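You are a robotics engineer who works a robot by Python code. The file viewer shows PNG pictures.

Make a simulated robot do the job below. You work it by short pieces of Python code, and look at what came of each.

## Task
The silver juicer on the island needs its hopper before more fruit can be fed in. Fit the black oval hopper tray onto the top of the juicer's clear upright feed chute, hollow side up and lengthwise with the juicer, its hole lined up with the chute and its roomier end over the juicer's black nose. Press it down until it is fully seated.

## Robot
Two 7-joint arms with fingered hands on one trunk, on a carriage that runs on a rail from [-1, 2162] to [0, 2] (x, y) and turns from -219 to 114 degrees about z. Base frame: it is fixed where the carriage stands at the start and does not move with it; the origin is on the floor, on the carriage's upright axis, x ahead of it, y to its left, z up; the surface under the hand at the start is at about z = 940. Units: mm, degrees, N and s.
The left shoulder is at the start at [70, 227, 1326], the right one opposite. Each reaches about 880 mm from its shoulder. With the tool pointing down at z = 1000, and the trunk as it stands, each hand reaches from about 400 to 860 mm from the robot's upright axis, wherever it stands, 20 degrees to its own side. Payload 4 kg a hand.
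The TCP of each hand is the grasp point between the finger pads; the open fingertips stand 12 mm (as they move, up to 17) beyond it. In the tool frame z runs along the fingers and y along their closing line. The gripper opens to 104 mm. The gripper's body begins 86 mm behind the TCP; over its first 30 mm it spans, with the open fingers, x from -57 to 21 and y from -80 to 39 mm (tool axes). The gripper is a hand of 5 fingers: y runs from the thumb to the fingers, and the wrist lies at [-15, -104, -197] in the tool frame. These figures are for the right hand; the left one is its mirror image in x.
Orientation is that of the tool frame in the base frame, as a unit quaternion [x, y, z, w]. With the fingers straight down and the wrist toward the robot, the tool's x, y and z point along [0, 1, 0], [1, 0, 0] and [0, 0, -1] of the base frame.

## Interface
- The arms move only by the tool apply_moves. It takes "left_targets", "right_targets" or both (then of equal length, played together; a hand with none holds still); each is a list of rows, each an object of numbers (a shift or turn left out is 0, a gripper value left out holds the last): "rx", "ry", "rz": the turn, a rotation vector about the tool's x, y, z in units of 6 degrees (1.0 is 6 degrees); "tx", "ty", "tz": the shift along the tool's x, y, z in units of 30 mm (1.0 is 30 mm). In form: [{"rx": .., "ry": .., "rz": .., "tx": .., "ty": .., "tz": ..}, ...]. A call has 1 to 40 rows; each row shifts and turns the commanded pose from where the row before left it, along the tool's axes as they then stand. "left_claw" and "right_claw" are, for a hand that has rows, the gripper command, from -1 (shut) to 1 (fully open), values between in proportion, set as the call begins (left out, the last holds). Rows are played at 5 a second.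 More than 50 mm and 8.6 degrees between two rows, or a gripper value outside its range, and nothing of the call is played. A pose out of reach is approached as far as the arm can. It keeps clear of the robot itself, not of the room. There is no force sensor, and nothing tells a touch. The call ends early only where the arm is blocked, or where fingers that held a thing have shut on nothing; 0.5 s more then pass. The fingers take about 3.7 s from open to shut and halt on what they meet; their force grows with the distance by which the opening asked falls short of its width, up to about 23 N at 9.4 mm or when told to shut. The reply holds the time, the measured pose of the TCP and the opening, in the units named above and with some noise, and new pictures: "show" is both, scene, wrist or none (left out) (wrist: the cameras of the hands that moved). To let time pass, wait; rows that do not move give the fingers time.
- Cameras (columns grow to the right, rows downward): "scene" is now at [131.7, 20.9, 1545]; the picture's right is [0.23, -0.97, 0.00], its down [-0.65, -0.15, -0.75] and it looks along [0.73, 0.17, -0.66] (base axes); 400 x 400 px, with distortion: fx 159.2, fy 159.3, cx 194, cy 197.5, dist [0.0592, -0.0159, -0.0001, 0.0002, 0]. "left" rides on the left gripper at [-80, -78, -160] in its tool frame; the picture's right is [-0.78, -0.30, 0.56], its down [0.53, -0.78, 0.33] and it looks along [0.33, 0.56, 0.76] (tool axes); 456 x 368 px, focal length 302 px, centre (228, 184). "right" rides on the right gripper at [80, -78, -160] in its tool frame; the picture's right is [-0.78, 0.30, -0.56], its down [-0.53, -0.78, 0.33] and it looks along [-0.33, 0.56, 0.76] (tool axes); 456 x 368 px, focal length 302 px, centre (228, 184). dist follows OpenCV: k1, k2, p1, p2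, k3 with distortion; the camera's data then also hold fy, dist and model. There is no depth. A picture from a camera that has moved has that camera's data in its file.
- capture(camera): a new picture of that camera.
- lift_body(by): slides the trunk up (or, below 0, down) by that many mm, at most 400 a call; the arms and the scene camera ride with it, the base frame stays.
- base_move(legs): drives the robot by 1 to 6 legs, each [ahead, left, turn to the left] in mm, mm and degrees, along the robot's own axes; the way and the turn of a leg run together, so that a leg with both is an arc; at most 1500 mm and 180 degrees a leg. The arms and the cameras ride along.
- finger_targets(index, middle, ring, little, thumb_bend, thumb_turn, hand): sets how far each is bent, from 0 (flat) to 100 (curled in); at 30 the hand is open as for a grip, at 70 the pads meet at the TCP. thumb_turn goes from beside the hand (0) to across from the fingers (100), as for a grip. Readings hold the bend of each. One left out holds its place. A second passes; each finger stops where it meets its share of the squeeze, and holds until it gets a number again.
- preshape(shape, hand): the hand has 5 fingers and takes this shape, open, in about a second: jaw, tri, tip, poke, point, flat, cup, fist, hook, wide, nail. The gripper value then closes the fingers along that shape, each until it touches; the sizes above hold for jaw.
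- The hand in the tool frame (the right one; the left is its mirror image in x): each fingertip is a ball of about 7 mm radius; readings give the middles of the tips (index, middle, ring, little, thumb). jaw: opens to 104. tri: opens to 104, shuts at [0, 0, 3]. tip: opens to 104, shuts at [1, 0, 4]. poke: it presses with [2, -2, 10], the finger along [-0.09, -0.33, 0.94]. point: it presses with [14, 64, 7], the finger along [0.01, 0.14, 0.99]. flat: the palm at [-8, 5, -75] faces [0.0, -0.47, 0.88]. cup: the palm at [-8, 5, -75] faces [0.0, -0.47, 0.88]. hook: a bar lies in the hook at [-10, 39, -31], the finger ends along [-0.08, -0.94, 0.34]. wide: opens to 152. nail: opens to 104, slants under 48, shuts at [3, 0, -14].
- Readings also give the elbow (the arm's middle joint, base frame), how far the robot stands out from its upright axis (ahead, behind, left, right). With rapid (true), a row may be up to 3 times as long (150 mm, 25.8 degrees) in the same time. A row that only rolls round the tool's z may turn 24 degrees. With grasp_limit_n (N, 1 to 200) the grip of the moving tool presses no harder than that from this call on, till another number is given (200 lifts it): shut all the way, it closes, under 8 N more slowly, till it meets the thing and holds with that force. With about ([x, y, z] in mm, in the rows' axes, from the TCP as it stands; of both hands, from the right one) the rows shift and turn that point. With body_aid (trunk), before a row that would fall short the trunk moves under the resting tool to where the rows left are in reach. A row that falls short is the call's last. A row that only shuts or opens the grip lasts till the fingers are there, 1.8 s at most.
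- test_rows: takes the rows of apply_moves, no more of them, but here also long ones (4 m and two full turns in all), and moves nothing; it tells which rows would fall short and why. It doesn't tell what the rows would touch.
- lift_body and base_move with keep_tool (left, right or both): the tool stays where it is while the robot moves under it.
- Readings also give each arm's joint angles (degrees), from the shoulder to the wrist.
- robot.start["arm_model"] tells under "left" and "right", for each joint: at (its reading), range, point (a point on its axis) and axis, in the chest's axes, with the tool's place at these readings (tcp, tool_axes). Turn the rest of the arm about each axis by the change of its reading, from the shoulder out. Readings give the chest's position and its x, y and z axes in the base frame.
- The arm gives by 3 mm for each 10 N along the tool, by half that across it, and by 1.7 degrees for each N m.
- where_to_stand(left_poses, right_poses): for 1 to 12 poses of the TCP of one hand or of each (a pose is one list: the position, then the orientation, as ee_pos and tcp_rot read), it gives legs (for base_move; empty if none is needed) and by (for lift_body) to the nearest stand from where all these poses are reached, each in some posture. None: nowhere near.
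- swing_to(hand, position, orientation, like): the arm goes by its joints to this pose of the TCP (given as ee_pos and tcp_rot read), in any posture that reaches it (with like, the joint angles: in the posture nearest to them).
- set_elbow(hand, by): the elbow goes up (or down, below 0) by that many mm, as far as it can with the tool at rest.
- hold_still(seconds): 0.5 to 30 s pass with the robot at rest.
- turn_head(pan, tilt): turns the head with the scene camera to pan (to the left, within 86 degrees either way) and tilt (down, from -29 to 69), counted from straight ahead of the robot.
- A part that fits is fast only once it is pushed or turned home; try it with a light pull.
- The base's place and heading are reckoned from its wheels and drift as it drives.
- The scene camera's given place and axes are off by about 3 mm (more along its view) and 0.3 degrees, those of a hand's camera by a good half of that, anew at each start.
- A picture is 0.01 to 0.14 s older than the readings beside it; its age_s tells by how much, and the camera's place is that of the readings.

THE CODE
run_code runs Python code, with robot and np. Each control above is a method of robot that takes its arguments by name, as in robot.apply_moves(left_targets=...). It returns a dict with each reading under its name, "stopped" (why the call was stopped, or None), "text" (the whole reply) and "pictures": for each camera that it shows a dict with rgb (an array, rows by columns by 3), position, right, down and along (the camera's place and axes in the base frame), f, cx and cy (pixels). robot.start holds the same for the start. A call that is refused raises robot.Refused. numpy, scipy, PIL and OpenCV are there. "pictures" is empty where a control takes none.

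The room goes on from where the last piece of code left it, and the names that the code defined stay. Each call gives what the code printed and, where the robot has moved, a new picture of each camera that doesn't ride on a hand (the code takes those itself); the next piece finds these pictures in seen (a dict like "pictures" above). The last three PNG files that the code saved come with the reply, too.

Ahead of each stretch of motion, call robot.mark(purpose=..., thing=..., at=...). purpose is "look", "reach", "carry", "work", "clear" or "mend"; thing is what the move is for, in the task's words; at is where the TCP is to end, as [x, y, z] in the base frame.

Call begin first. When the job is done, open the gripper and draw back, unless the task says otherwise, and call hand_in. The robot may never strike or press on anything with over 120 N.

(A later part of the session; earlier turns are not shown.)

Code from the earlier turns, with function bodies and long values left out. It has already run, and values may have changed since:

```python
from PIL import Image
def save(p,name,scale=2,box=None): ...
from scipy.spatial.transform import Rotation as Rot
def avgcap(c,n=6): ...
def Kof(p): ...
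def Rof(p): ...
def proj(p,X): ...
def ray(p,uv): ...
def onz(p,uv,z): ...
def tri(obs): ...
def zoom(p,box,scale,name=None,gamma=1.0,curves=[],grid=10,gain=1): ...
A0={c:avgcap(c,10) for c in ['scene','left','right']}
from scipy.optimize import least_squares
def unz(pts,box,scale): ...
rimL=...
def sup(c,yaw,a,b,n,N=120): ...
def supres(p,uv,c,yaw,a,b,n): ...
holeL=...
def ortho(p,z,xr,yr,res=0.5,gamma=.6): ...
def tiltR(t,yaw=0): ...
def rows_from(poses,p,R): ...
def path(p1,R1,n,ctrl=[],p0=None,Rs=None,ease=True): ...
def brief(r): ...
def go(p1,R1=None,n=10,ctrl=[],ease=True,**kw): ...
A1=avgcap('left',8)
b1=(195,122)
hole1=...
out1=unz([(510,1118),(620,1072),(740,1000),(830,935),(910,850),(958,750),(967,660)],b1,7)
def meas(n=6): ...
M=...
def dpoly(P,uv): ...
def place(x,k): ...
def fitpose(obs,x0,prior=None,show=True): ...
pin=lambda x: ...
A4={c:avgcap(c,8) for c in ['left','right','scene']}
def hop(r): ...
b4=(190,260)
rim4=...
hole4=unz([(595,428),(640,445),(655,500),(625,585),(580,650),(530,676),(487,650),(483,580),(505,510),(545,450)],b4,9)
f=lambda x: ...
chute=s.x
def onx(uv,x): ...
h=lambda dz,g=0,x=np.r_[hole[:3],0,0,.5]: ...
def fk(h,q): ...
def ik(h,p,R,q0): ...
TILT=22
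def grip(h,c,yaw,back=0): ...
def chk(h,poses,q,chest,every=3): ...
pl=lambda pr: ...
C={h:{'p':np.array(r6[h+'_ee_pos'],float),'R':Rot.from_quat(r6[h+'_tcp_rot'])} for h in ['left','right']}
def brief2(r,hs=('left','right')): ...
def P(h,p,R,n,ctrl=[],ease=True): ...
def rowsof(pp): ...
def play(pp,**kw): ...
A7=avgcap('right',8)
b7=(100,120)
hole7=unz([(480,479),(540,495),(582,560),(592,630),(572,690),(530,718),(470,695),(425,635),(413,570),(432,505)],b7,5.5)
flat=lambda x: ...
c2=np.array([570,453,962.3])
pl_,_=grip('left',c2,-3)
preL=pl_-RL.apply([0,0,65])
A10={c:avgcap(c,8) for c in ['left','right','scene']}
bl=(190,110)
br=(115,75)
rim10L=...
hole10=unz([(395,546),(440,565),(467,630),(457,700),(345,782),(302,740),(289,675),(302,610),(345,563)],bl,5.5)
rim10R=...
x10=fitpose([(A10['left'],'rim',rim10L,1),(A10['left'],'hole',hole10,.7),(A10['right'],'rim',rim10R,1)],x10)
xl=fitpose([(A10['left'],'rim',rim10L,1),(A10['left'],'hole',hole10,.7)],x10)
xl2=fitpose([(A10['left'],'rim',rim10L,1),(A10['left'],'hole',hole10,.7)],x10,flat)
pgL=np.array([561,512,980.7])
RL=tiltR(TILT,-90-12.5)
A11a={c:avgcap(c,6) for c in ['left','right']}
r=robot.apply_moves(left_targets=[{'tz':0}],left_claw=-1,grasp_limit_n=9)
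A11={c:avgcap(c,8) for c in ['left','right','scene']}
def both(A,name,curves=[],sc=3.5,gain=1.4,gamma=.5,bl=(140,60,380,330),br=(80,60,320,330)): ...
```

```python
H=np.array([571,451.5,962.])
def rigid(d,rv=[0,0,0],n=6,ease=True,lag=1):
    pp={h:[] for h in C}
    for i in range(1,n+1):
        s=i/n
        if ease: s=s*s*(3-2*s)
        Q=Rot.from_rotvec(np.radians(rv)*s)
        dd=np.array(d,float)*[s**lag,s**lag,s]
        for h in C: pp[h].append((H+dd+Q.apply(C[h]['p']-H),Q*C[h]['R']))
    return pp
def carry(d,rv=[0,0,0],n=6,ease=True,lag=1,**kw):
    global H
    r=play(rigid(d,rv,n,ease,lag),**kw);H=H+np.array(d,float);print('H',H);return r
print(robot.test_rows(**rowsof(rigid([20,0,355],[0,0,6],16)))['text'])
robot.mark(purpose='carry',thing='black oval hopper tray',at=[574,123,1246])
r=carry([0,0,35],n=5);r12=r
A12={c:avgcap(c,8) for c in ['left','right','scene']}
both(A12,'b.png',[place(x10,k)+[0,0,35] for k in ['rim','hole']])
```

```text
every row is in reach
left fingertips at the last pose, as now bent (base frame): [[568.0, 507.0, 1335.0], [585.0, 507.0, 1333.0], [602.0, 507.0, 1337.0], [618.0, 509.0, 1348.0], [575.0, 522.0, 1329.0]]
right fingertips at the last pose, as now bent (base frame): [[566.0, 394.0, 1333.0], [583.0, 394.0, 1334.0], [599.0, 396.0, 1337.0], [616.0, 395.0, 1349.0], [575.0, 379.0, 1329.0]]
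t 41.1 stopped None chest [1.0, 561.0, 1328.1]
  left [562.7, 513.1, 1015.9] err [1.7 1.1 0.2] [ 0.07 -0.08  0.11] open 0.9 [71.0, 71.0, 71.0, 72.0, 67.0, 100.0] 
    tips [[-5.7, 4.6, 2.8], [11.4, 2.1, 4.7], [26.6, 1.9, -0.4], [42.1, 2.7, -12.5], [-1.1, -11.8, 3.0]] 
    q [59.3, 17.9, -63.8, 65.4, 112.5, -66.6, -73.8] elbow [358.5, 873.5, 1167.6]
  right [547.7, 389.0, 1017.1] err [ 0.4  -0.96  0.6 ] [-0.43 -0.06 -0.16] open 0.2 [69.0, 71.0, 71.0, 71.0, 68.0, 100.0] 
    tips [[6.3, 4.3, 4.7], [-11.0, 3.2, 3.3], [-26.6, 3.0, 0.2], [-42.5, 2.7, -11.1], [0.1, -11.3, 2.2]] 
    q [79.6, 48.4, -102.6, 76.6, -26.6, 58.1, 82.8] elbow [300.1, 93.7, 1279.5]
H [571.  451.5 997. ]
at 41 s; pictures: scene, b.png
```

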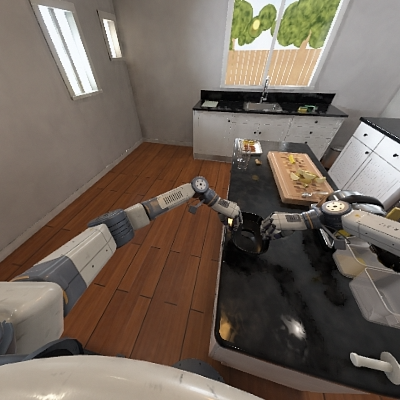

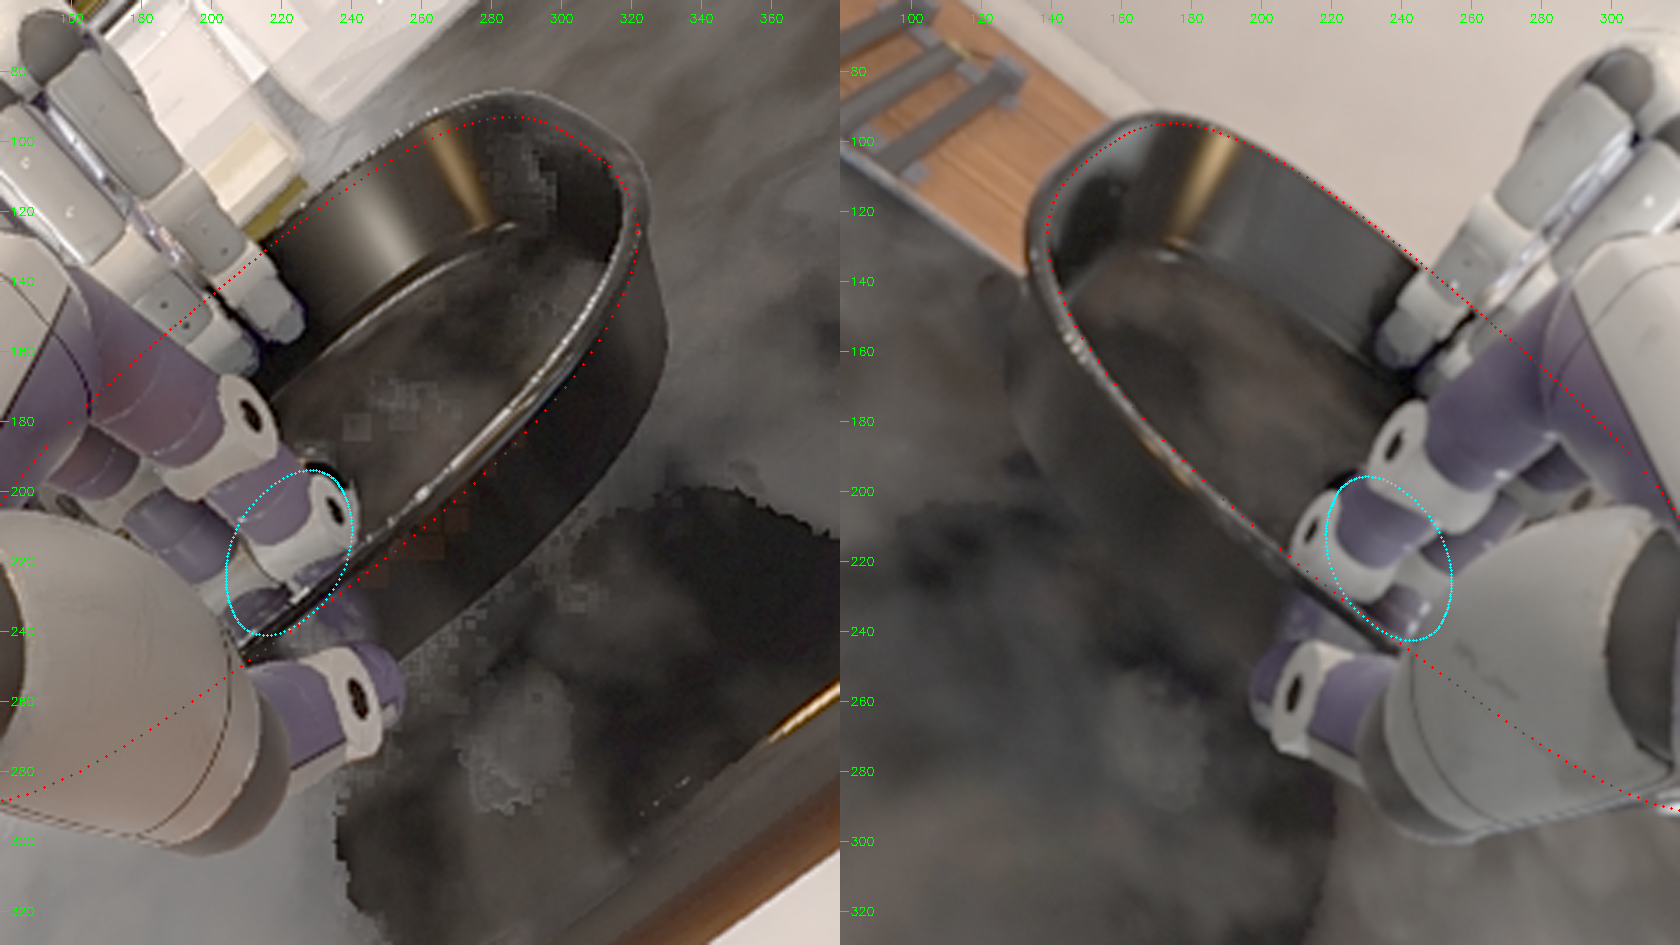

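```python
r=carry([20,0,323],[0,0,6],n=16);r13=r
A13={c:avgcap(c,8) for c in ['left','right','scene']}
x13=np.r_[H,0,0,0]
both(A13,'b.png',[place(x13,k) for k in ['rim','hole']])
zoom(A13['scene'],(220,100,380,200),7,'s.png',.55,curves=[place(x13,k)[::4] for k in ['rim','hole']])
```

```text
t 44.8 stopped None chest [1.0, 561.0, 1327.7]
  left [575.7, 511.2, 1340.2] err [0.97 0.58 1.5 ] [-0.19 -0.34 -0.09] open 0.0 [71.0, 71.0, 71.0, 72.0, 67.0, 100.0] 
    tips [[-5.7, 4.6, 2.8], [11.4, 2.1, 4.7], [26.6, 1.9, -0.4], [42.1, 2.7, -12.5], [-1.1, -11.8, 3.0]] 
    q [88.8, 17.4, -56.9, 67.9, 117.7, -76.8, -43.6] elbow [399.4, 868.5, 1329.4]
  right [571.7, 387.0, 1340.2] err [-2.16 -0.82  0.7 ] [-0.12 -0.07 -0.07] open 0.2 [70.0, 71.0, 71.0, 71.0, 68.0, 100.0] 
    tips [[5.5, 4.6, 3.9], [-11.0, 3.2, 3.3], [-27.8, 3.0, -0.6], [-43.1, 3.4, -12.2], [0.1, -11.3, 2.2]] 
    q [109.4, 42.0, -96.2, 64.2, -23.1, 86.1, 107.0] elbow [319.8, 122.3, 1410.9]
H [ 591.   451.5 1320. ]
at 45 s; pictures: scene, b.png, s.png
```

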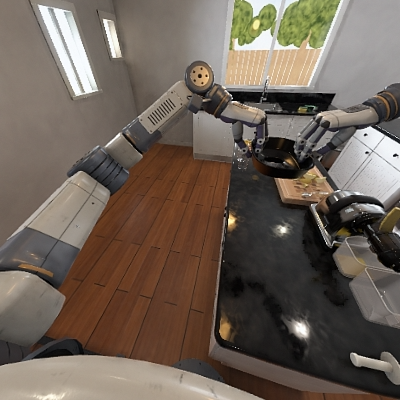

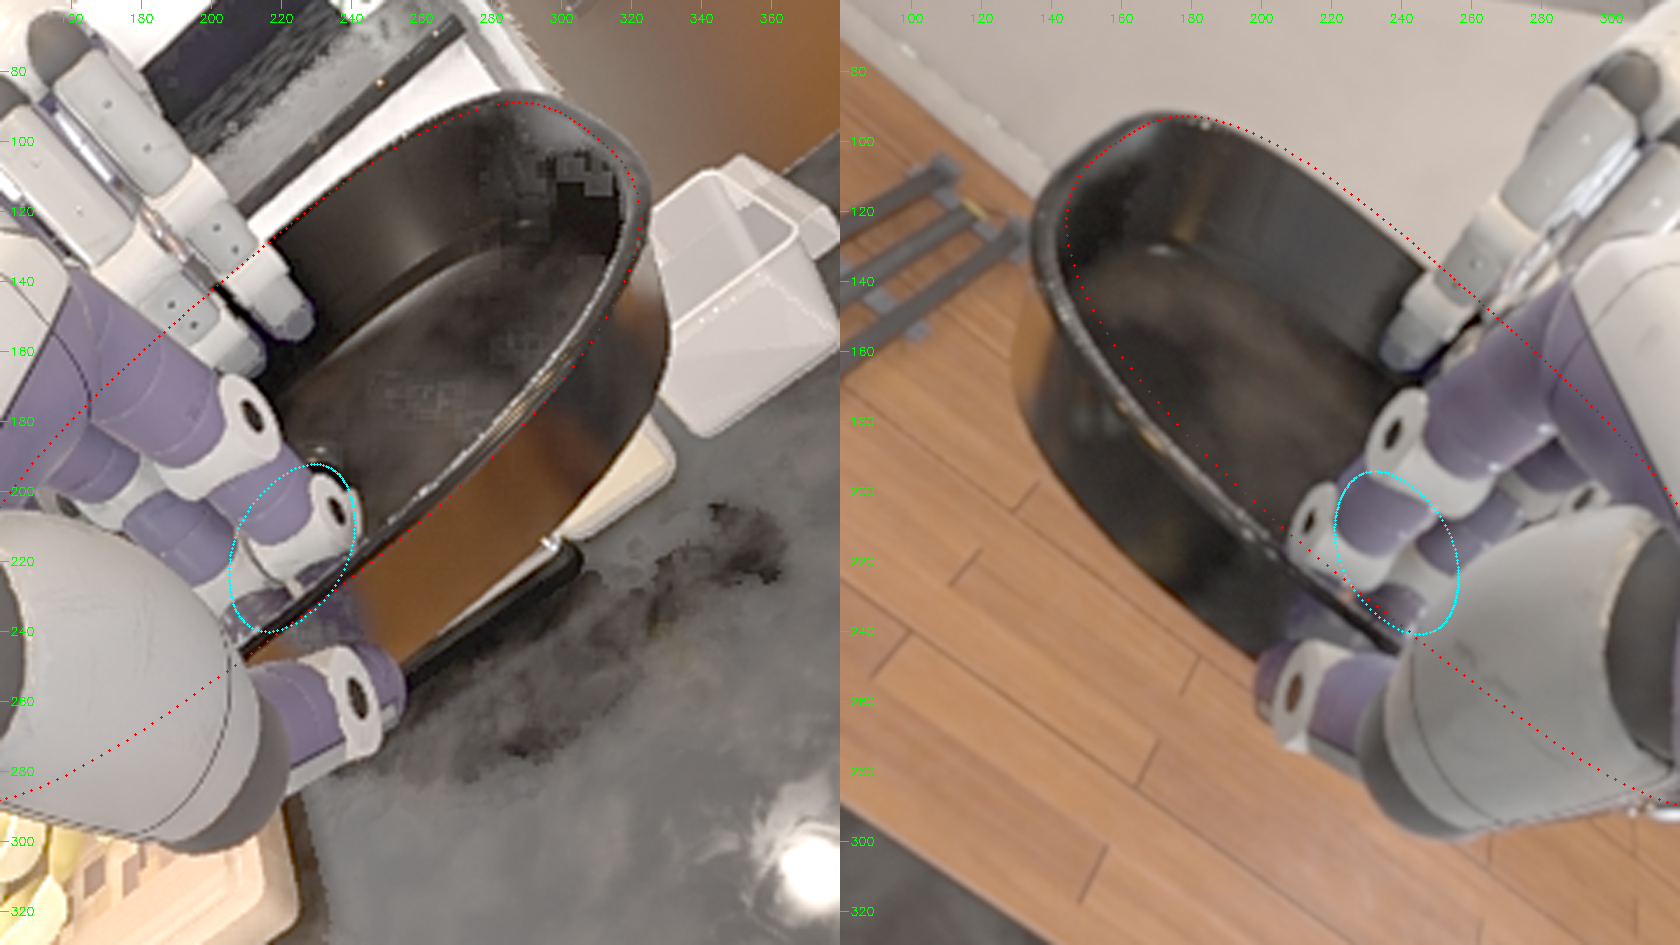

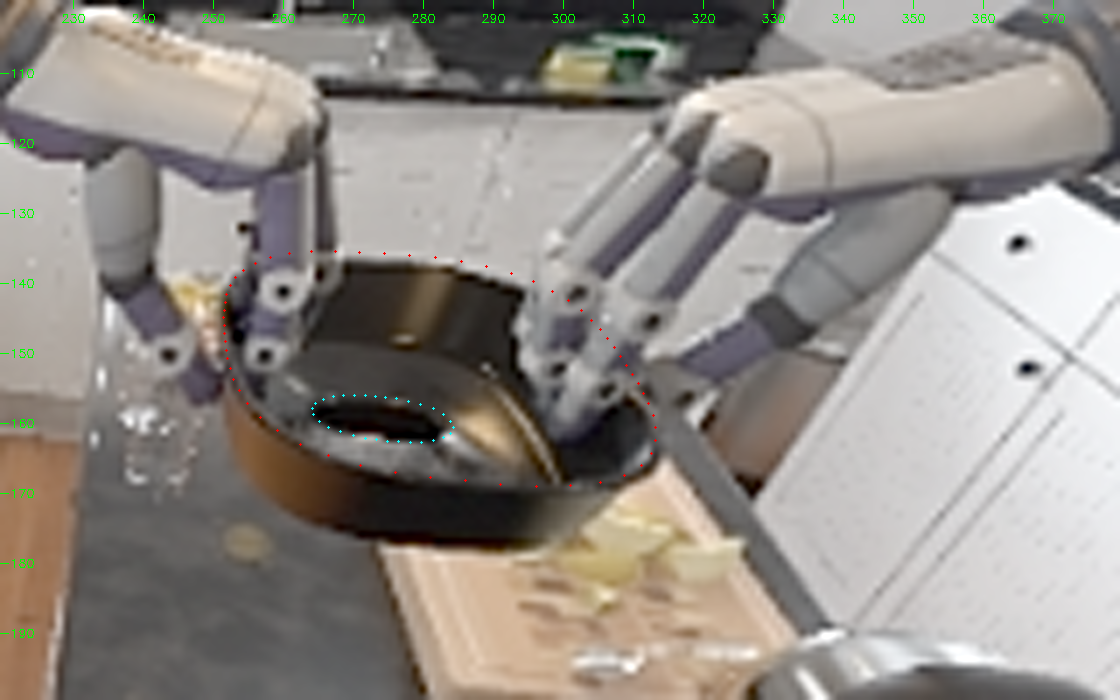

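```python
r=robot.base_move(legs=[[0,-385,0]]);print(r['text']);r14=r
A14={c:avgcap(c,10) for c in ['left','right','scene']}
for h in C:
    C[h]['p']=C[h]['p']+np.array(r14[h+'_ee_pos'])-np.array(r13[h+'_ee_pos'])
dy=r14['robot x, y, heading'][2]-r13['robot x, y, heading'][2]
for h in C: C[h]['R']=Rot.from_euler('z',dy,degrees=True)*C[h]['R']
H=H+np.mean([np.array(r14[h+'_ee_pos'])-np.array(r13[h+'_ee_pos']) for h in C],0);print(H)
x14=np.r_[H,0,0,0];CH=sup(chute[:3],*chute[3:],60)
both(A14,'b.png',[place(x14,k) for k in ['rim','hole']]+[CH],bl=(160,60,400,368),br=(60,60,300,368),gamma=.6,gain=1.1)
zoom(A14['scene'],(220,110,340,250),7,'s.png',.55,curves=[place(x14,k)[::4] for k in ['rim','hole']]+[CH[::2]])
```

```text
clock: 47.5
left_ee_pos: [574.8, 120.8, 1339.7]
left_tcp_rot: [0.979, -0.057, -0.009, 0.193]
left_opening: 0.8
left_shape: jaw
left_bend: [71.0, 71.0, 71.0, 72.0, 67.0, 100.0]
left_fingertips: [[-5.7, 4.6, 2.8], [11.4, 2.1, 4.7], [26.6, 1.9, -0.4], [41.2, 3.0, -11.7], [-1.1, -11.8, 3.0]]
left_joint angles: [88.7, 17.4, -56.9, 67.9, 117.7, -76.8, -43.6]
left_elbow: [399.1, 478.5, 1327.2]
right_ee_pos: [572.0, -3.5, 1340.7]
right_tcp_rot: [-0.085, 0.979, 0.187, -0.016]
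right_opening: 0.2
right_shape: jaw
right_bend: [70.0, 71.0, 71.0, 71.0, 68.0, 100.0]
right_fingertips: [[5.5, 4.6, 3.9], [-11.0, 3.2, 3.3], [-28.1, 2.1, 0.6], [-43.1, 3.4, -12.2], [0.1, -11.3, 2.2]]
right_joint angles: [109.4, 42.0, -96.2, 64.2, -23.1, 86.1, 106.9]
right_elbow: [320.0, -269.1, 1409.4]
trunk travel left (down, up): [-822.0, 118.0]
robot x, y, heading: [-3.6, 165.3, -0.2]
stands out: [671.0, 228.0, 2215.0, 502.0]
chest position: [-0.5, 169.8, 1326.3]
chest axes: [[1.0, -0.0034, -0.0002], [0.0034, 1.0, -0.0017], [0.0002, 0.0017, 1.0]]
head pan, tilt: [13.2, 41.6]
[ 590.7    61.05 1320.  ]
at 47 s; pictures: scene, b.png, s.png
```

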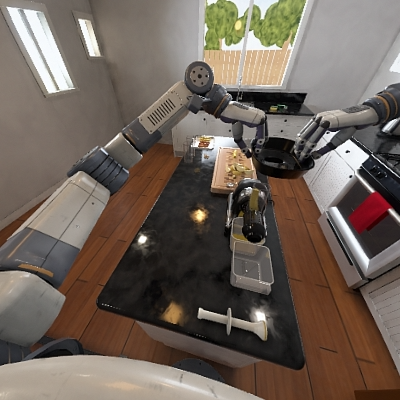

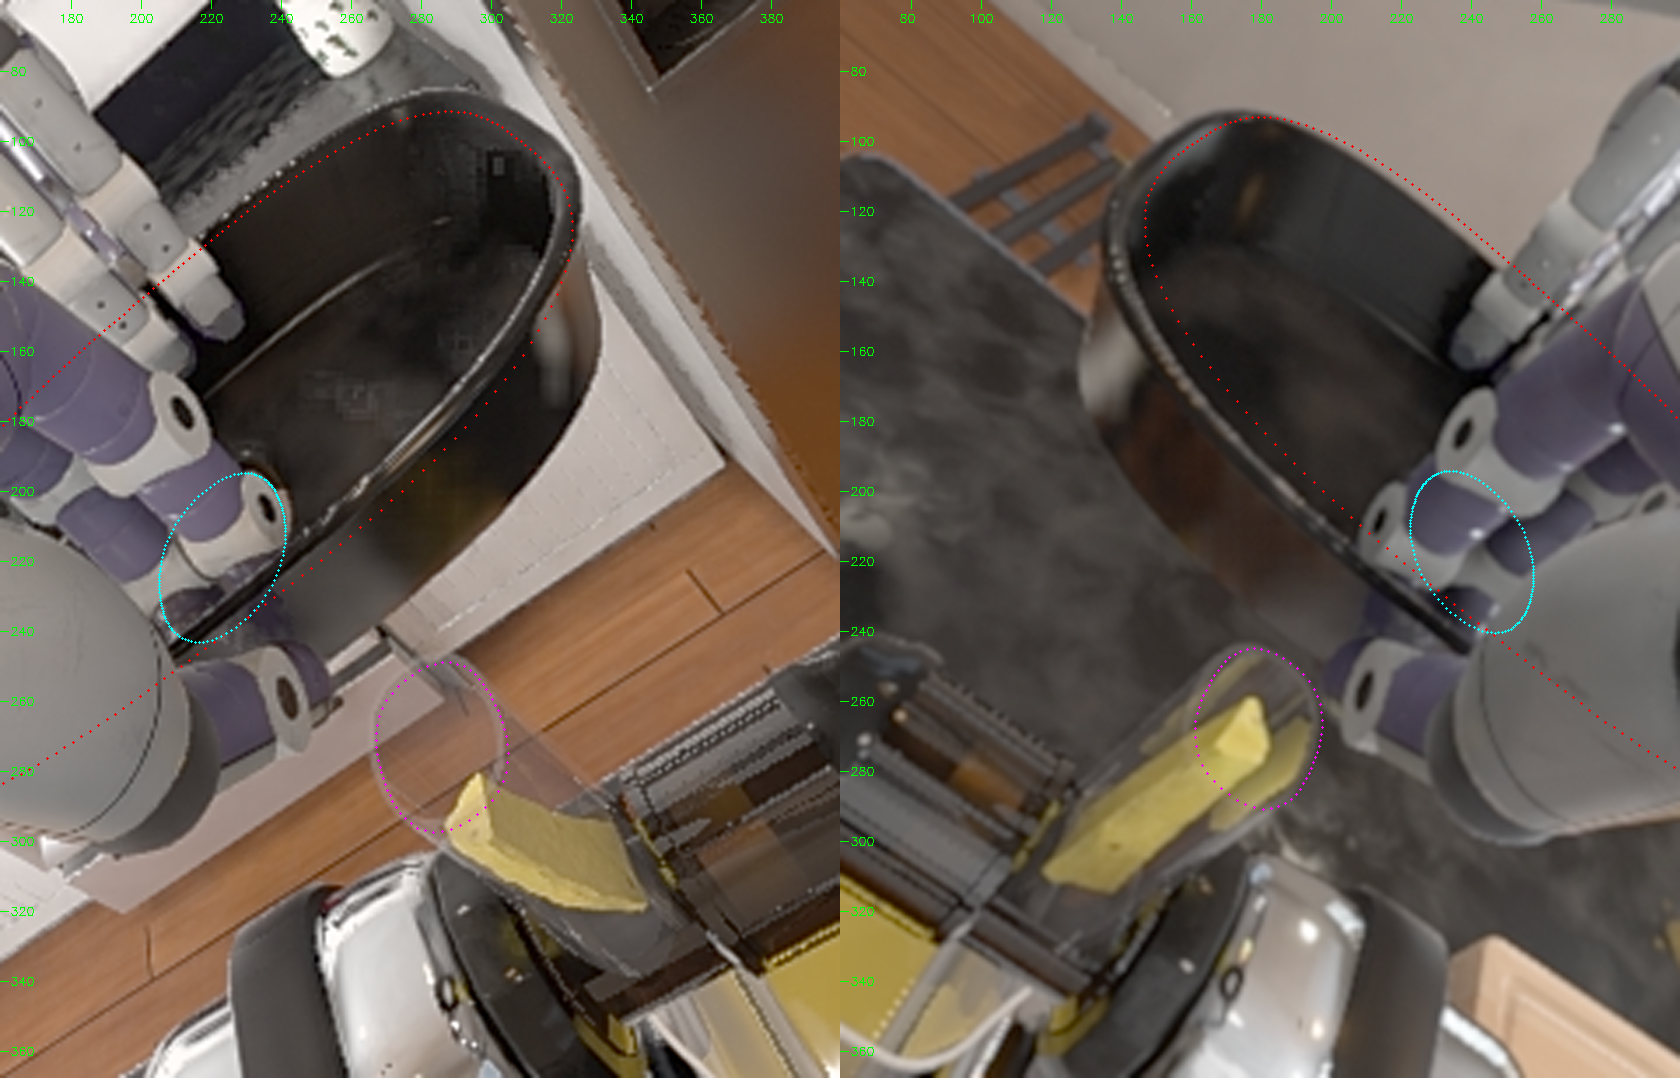

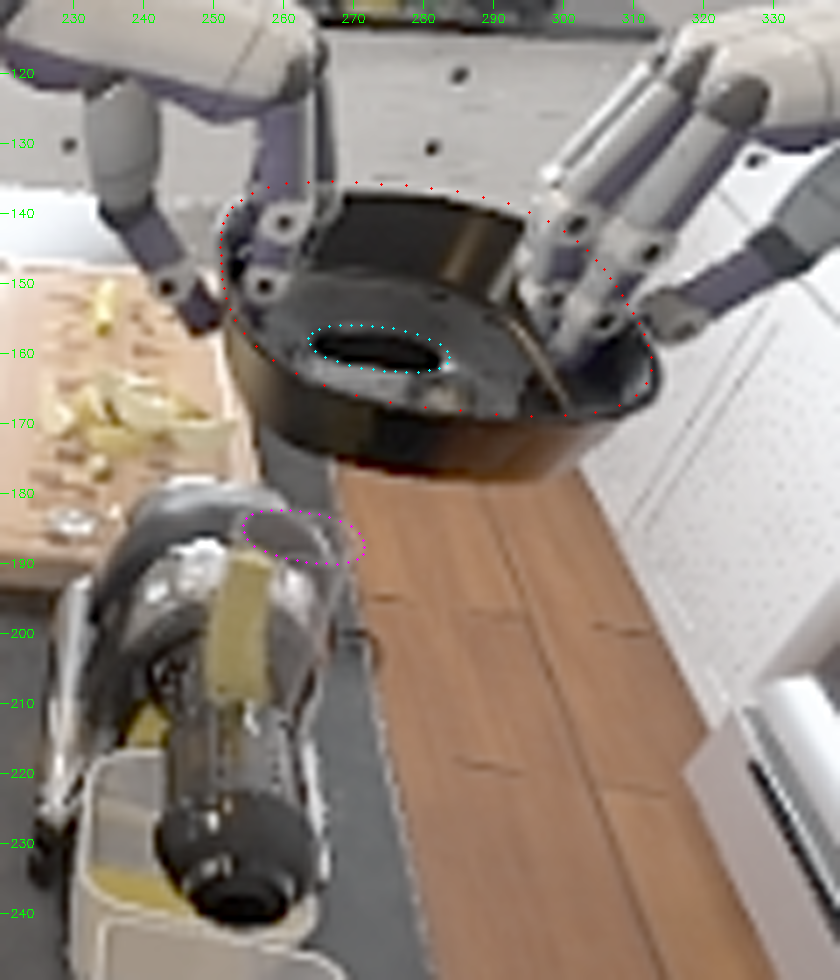

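```python
zoom(A14['left'],(200,75,345,255),6.5,'l.png',.55,gain=1.2)
zoom(A14['right'],(115,80,260,260),6.5,'r.png',.55,gain=1.2)
Image.fromarray(np.hstack([zoom(A14['left'],(250,235,325,310),11,None,.8),zoom(A14['right'],(142,230,217,305),11,None,.7,gain=1.8)])).save('c.png')
```

```text
at 47 s; pictures: l.png, r.png, c.png
```

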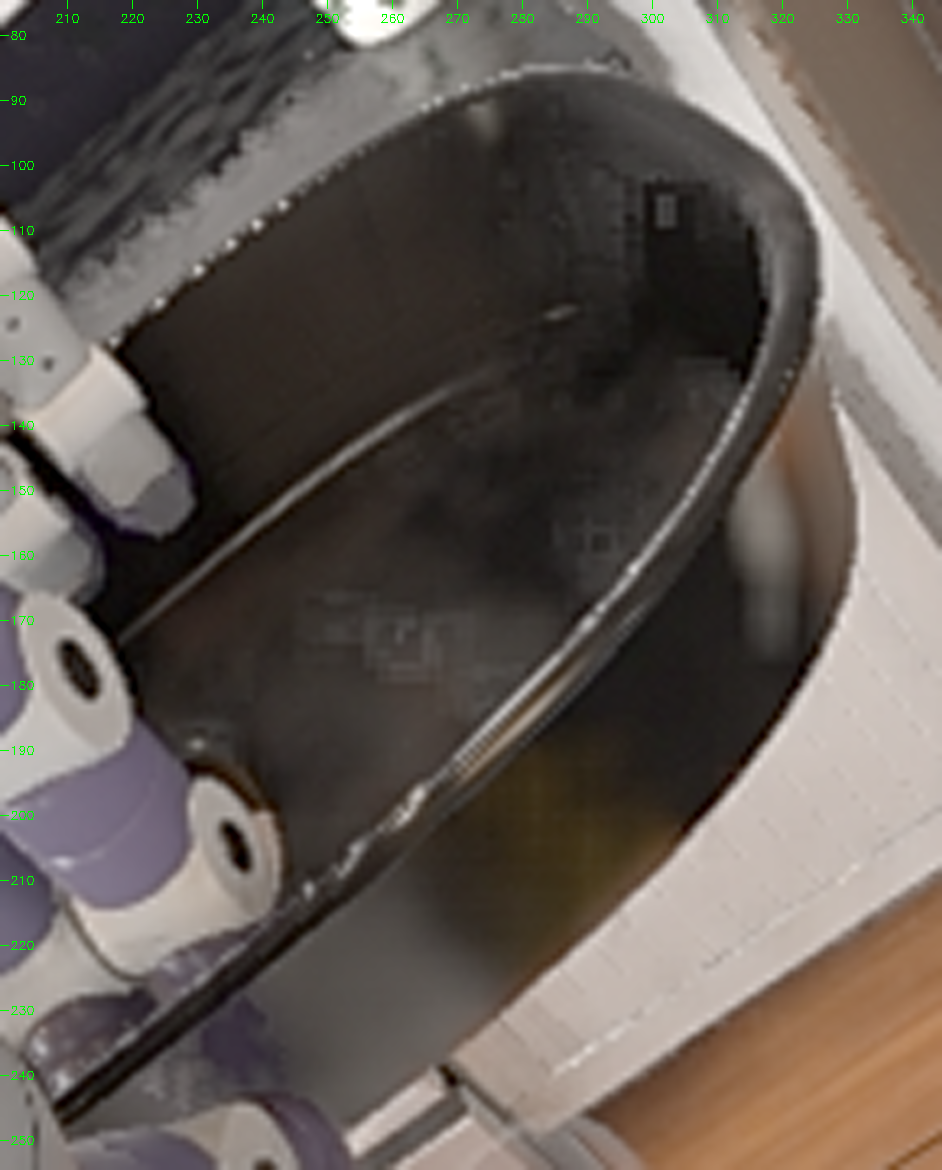

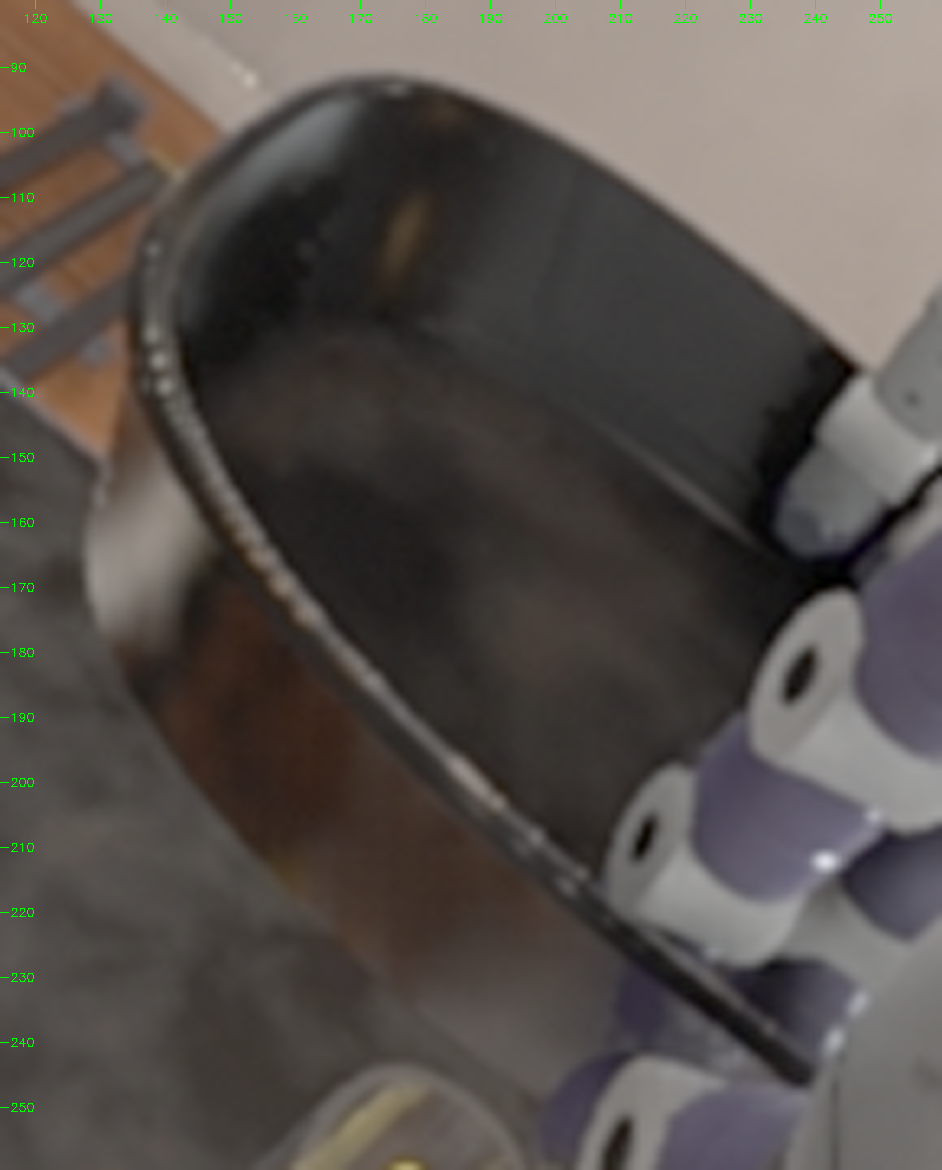

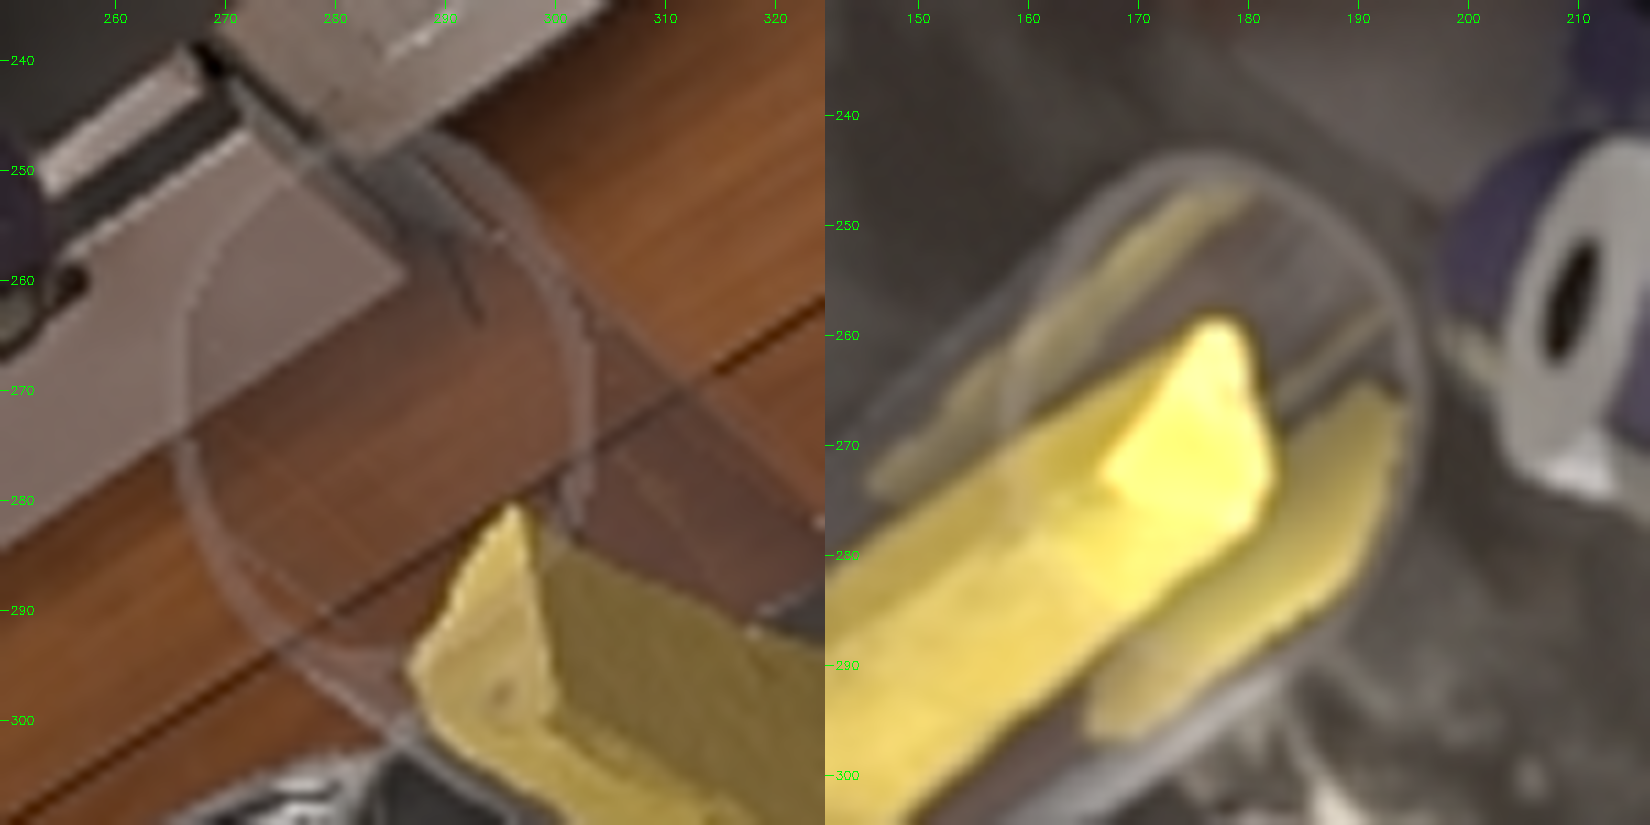

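```python
U=unz
V={}
V['0l']=dict(p=A0['left'],cam='left',ep=0,bead=rimL[4:14],sil=np.r_[rimL[:4],rimL[14:]],hole=holeL)
V['1l']=dict(p=A1,cam='left',ep=0,sil=U([(228,324),(290,271),(400,185),(480,130),(570,90),(660,69),(735,88),(795,158),(857,275),(905,385),(62,880),(62,780),(70,700)],b1,7),bot=out1,
  bead=U([(903,450),(890,575),(850,675),(790,765),(690,862),(560,942),(440,1005),(330,1055),(250,1075),(170,1060)],b1,7),hole=hole1)
V['4l']=dict(p=A4['left'],cam='left',ep=1,bead=rim4,bot=U([(845,560),(815,660),(770,760),(715,840),(640,895)],b4,9),hole=hole4)
V['7r']=dict(p=A7,cam='right',ep=2,sil=U([(60,90),(120,38),(210,20),(330,52),(440,109),(520,162),(612,224)],b7,5.5),bot=U([(10,540),(80,625),(170,695),(280,762),(400,825)],b7,5.5),
  bead=U([(5,300),(14,375),(48,436),(120,524),(230,608),(350,683),(430,725),(500,760)],b7,5.5),hole=hole7)
V['10l']=dict(p=A10['left'],cam='left',ep=3,sil=U([(350,240),(430,183),(520,129),(600,97),(670,87),(745,112),(815,175),(868,260),(880,350)],bl,5.5),bot=U([(890,480),(870,565),(815,645),(730,720),(630,795),(520,862),(420,918)],bl,5.5),
  bead=U([(860,330),(840,440),(778,532),(692,612),(582,694),(472,767),(372,828)],bl,5.5),hole=hole10)
V['10r']=dict(p=A10['right'],cam='right',ep=3,sil=U([(842,435),(745,350),(645,268),(545,195),(440,128),(345,102),(280,112),(195,163),(128,235)],br,5.5),bot=U([(92,480),(105,570),(150,660),(230,760),(330,855),(430,935)],br,5.5),
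  bead=U([(143,300),(168,405),(232,512),(330,622),(430,717),(510,790)],br,5.5))
q=(200,75)
V['14l']=dict(p=A14['left'],cam='left',ep=4,sil=U([(125,328),(200,265),(285,200),(370,140),(450,96),(530,68),(610,70),(690,102),(760,148),(808,205),(821,280)],q,6.5),
  bot=U([(857,550),(830,640),(770,735),(690,828),(600,920),(510,1005),(400,1092)],q,6.5),
  bead=U([(798,300),(770,400),(715,490),(650,575),(580,655),(505,735),(430,805),(340,882),(230,972),(130,1055),(70,1108)],q,6.5),
  chute=U([(185,330),(210,245),(265,180),(330,145),(400,140),(470,170),(530,235),(570,310),(585,400),(577,500),(545,575),(400,660),(330,658),(270,625),(215,550),(187,470),(180,400)],(250,235),11))
q=(115,80)
V['14r']=dict(p=A14['right'],cam='right',ep=4,sil=U([(865,372),(790,305),(700,232),(610,170),(520,117),(440,83),(375,73),(310,85),(245,125),(185,175),(145,230),(130,300)],q,6.5),
  bot=U([(85,550),(100,630),(150,715),(215,810),(290,895),(380,985)],q,6.5),
  bead=U([(152,300),(168,400),(222,505),(290,605),(370,692),(460,783),(560,875),(660,962),(740,1025),(800,1075)],q,6.5),
  chute=U(np.array([(1200,160),(1270,172),(1340,225),(1395,295),(1420,380),(1412,470),(1385,550),(1335,615),(1090,610),(1030,530),(1010,440),(1020,360),(1052,275),(1110,195)])-[825,0],(142,230),11))
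q=(220,110)
V['14s']=dict(p=A14['scene'],cam='scene',ep=4,sil=U([(350,194),(420,195),(480,208),(520,222),(662,380),(222,300)],q,7),bot=U([(560,473),(500,481),(420,476),(340,461),(280,440)],q,7),
  bead=U([(260,355),(330,392),(420,410),(520,418),(600,415)],q,7))
def adj(p,d):
    p=dict(p);R=Rof(p);u,_,vt=np.linalg.svd(R);R=u@vt
    p['position']=p['position']+d[:3]@R;R=Rot.from_rotvec(np.radians(d[3:])).as_matrix()@R
    p['right'],p['down'],p['along']=R;return p
def fproj(p,X):
    Cc=(X-p['position'])@Rof(p).T;n=Cc[:,:2]/Cc[:,2:]
    if 'dist' in p: r2=(n**2).sum(1)[:,None];n=n*(1+p['dist'][0]*r2+p['dist'][1]*r2*r2)
    return n*p['f']+[p['cx'],p['cy']],Cc[:,2]
def sd_out(p,X,uv,rho=0):
    Pp,z=fproj(p,X);d=np.roll(Pp,-1,0)-Pp
    sg=np.sign((Pp[:,0]*d[:,1]-Pp[:,1]*d[:,0]).sum())
    e=uv[:,None]-Pp[None];t=np.clip((e*d).sum(2)/(d*d).sum(1),0,1);e=e-t[...,None]*d
    n=np.linalg.norm(e,axis=2);i=n.argmin(1);j=np.arange(len(uv));e=e[j,i]
    return -sg*np.sign(d[i,0]*e[:,1]-d[i,1]*e[:,0])*n[j,i]-rho*p['f']/z[i]
def shape(s): return {'bead':sup([s[3],0,s[4]],0,s[0],s[1],s[2],160),'bot':sup([s[8],0,s[7]],0,s[5],s[6],s[11],160),'hole':sup([0,0,0],0,s[9],s[10],2.35,60)}
def tf(x,X): return Rot.from_euler('xyz',x[3:6],degrees=True).apply(X)+x[:3]
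s0=np.array([95.5,68.6,2.82,-12.4,34,88,61,4,-12.4,19.2,26.4,2.82])
E0=np.array([[700,362.4,962,0,0,.5],[705.9,417.8,962,0,0,-140],[705,422,962,0,0,-139.5],[571.5,451,962,0,0,-5.5],[588,59,1320,0,0,0]])
keys=list(V);cams=['left','right','scene']
def unpack(z):
    return z[:12],z[12:42].reshape(5,6),z[42:48],z[48:66].reshape(3,6),z[66:].reshape(-1,6)
def res(z,det=False):
    s,E,ch,he,ie=unpack(z);S=shape(s);out={}
    for i,k in enumerate(keys):
        v=V[k];p=adj(v['p'],he[cams.index(v['cam'])]+ie[i]);x=E[v['ep']];w=2 if v['ep']==4 else 1.4
        for nm,c,rho in [('sil','bead',1.7),('bead','bead',0),('bot','bot',0),('hole','hole',0)]:
            if nm in v: out[k+nm]=w*sd_out(p,tf(x,S[c]),v[nm],rho)*(.6 if nm=='hole' else 1)
        if 'chute' in v: out[k+'ch']=2*sd_out(p,sup(ch[:3],ch[3],ch[4],ch[5],2.4,60),v['chute'])
    out['he']=(he/np.array([[1.7]*3+[.2]*3]*2+[[3,3,5]+[.3]*3])).ravel()
    out['ie']=(ie/np.array([.6]*3+[.12]*3)).ravel()
    out['lev']=np.r_[(E[:3,3:5]/.1).ravel(),E[3,3:5]/1.5,(E[1:4,2]-E[0,2])/[.2,.3,1],ch[3]/1.,(s[8]-s[3])/1]
    return out if det else np.concatenate(list(out.values()))
z0=np.r_[s0,E0.ravel(),chute[:6],np.zeros(18+6*len(keys))]
sol=least_squares(res,z0,loss='soft_l1',f_scale=2,max_nfev=30)
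sh,E,ch,he,ie=unpack(sol.x);cov=np.linalg.inv(sol.jac.T@sol.jac)
print('shape',sh,'\n',E,'\nchute',ch,'\nhe',he,'\nie',ie)
J=np.zeros((3,len(z0)));J[:,36:39]=np.eye(3);J[:,42:45]=-np.eye(3)
print('hole-chute',J@sol.x,np.sqrt(np.diag(J@cov@J.T)),'rot sd',np.sqrt(np.diag(cov))[39:42],np.sqrt(cov[45,45]))
print({k:round(float(np.sqrt(np.mean(v**2))),2) for k,v in res(sol.x,True).items()})
S=shape(sh)
Aa={V[k]['cam']:adj(V[k]['p'],he[cams.index(V[k]['cam'])]+ie[keys.index(k)]) for k in ['14l','14r','14s']}
cv=[tf(E[4],S[k]) for k in S]+[sup(ch[:3],*ch[3:],2.4,60)]
both(Aa,'b.png',cv,bl=(180,70,350,310),br=(110,70,280,310),sc=5,gamma=.6,gain=1.2)
zoom(Aa['scene'],(240,125,325,200),12,'s.png',.55,curves=[c[::2] for c in cv])
```

```text
shape [ 95.23  68.6    2.91 -13.78  35.12  88.05  62.01   5.33 -12.96  19.22  26.51   2.83] 
 [[ 698.74  361.62  959.58    0.01    0.01    0.66]
 [ 702.91  415.25  959.6     0.01    0.   -140.62]
 [ 705.53  419.67  959.59    0.02    0.02 -137.65]
 [ 572.    451.98  958.16   -0.01   -0.13   -5.67]
 [ 587.12   57.77 1317.36    0.02    1.17    2.5 ]] 
chute [ 589.71   62.59 1224.04    0.2    19.72   27.1 ] 
he [[ 1.01  1.44 -0.1  -0.01 -0.1   0.21]
 [ 0.53 -0.62  0.08 -0.07 -0.16  0.23]
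 [ 1.61  1.64 -1.77 -0.07 -0.13 -0.15]] 
ie [[-0.17  0.23 -0.21  0.09  0.04 -0.04]
 [ 0.39  0.01  0.31  0.01 -0.08  0.02]
 [ 0.12  0.11  0.08  0.04 -0.05  0.01]
 [-0.03  0.03  0.02  0.03 -0.    0.03]
 [-0.16 -0.51  0.28 -0.06  0.03 -0.01]
 [ 0.26 -0.33  0.37 -0.02 -0.02 -0.  ]
 [-0.05  0.29 -0.49 -0.08  0.01  0.1 ]
 [-0.17  0.22 -0.38 -0.04 -0.03  0.04]
 [ 0.06  0.06 -0.03 -0.01 -0.02 -0.02]]
hole-chute [-2.59 -4.82 93.33] [0.77 0.48 0.89] rot sd [0.18 0.21 0.43] 0.7790970966833779
{'0lsil': 0.65, '0lbead': 0.32, '0lhole': 0.24, '1lsil': 0.68, '1lbead': 0.53, '1lbot': 0.86, '1lhole': 0.44, '4lbead': 0.52, '4lbot': 0.74, '4lhole': 0.38, '7rsil': 0.41, '7rbead': 1.3, '7rbot': 0.36, '7rhole': 0.55, '10lsil': 0.64, '10lbead': 1.05, '10lbot': 0.65, '10lhole': 0.34, '10rsil': 0.61, '10rbead': 0.68, '10rbot': 0.86, '14lsil': 0.59, '14lbead': 0.52, '14lbot': 0.65, '14lch': 0.91, '14rsil': 0.46, '14rbead': 0.59, '14rbot': 0.84, '14rch': 0.71, '14ssil': 0.62, '14sbead': 0.48, '14sbot': 0.72, 'he': 0.58, 'ie': 0.39, 'lev': 0.47}
at 47 s; pictures: b.png, s.png
```

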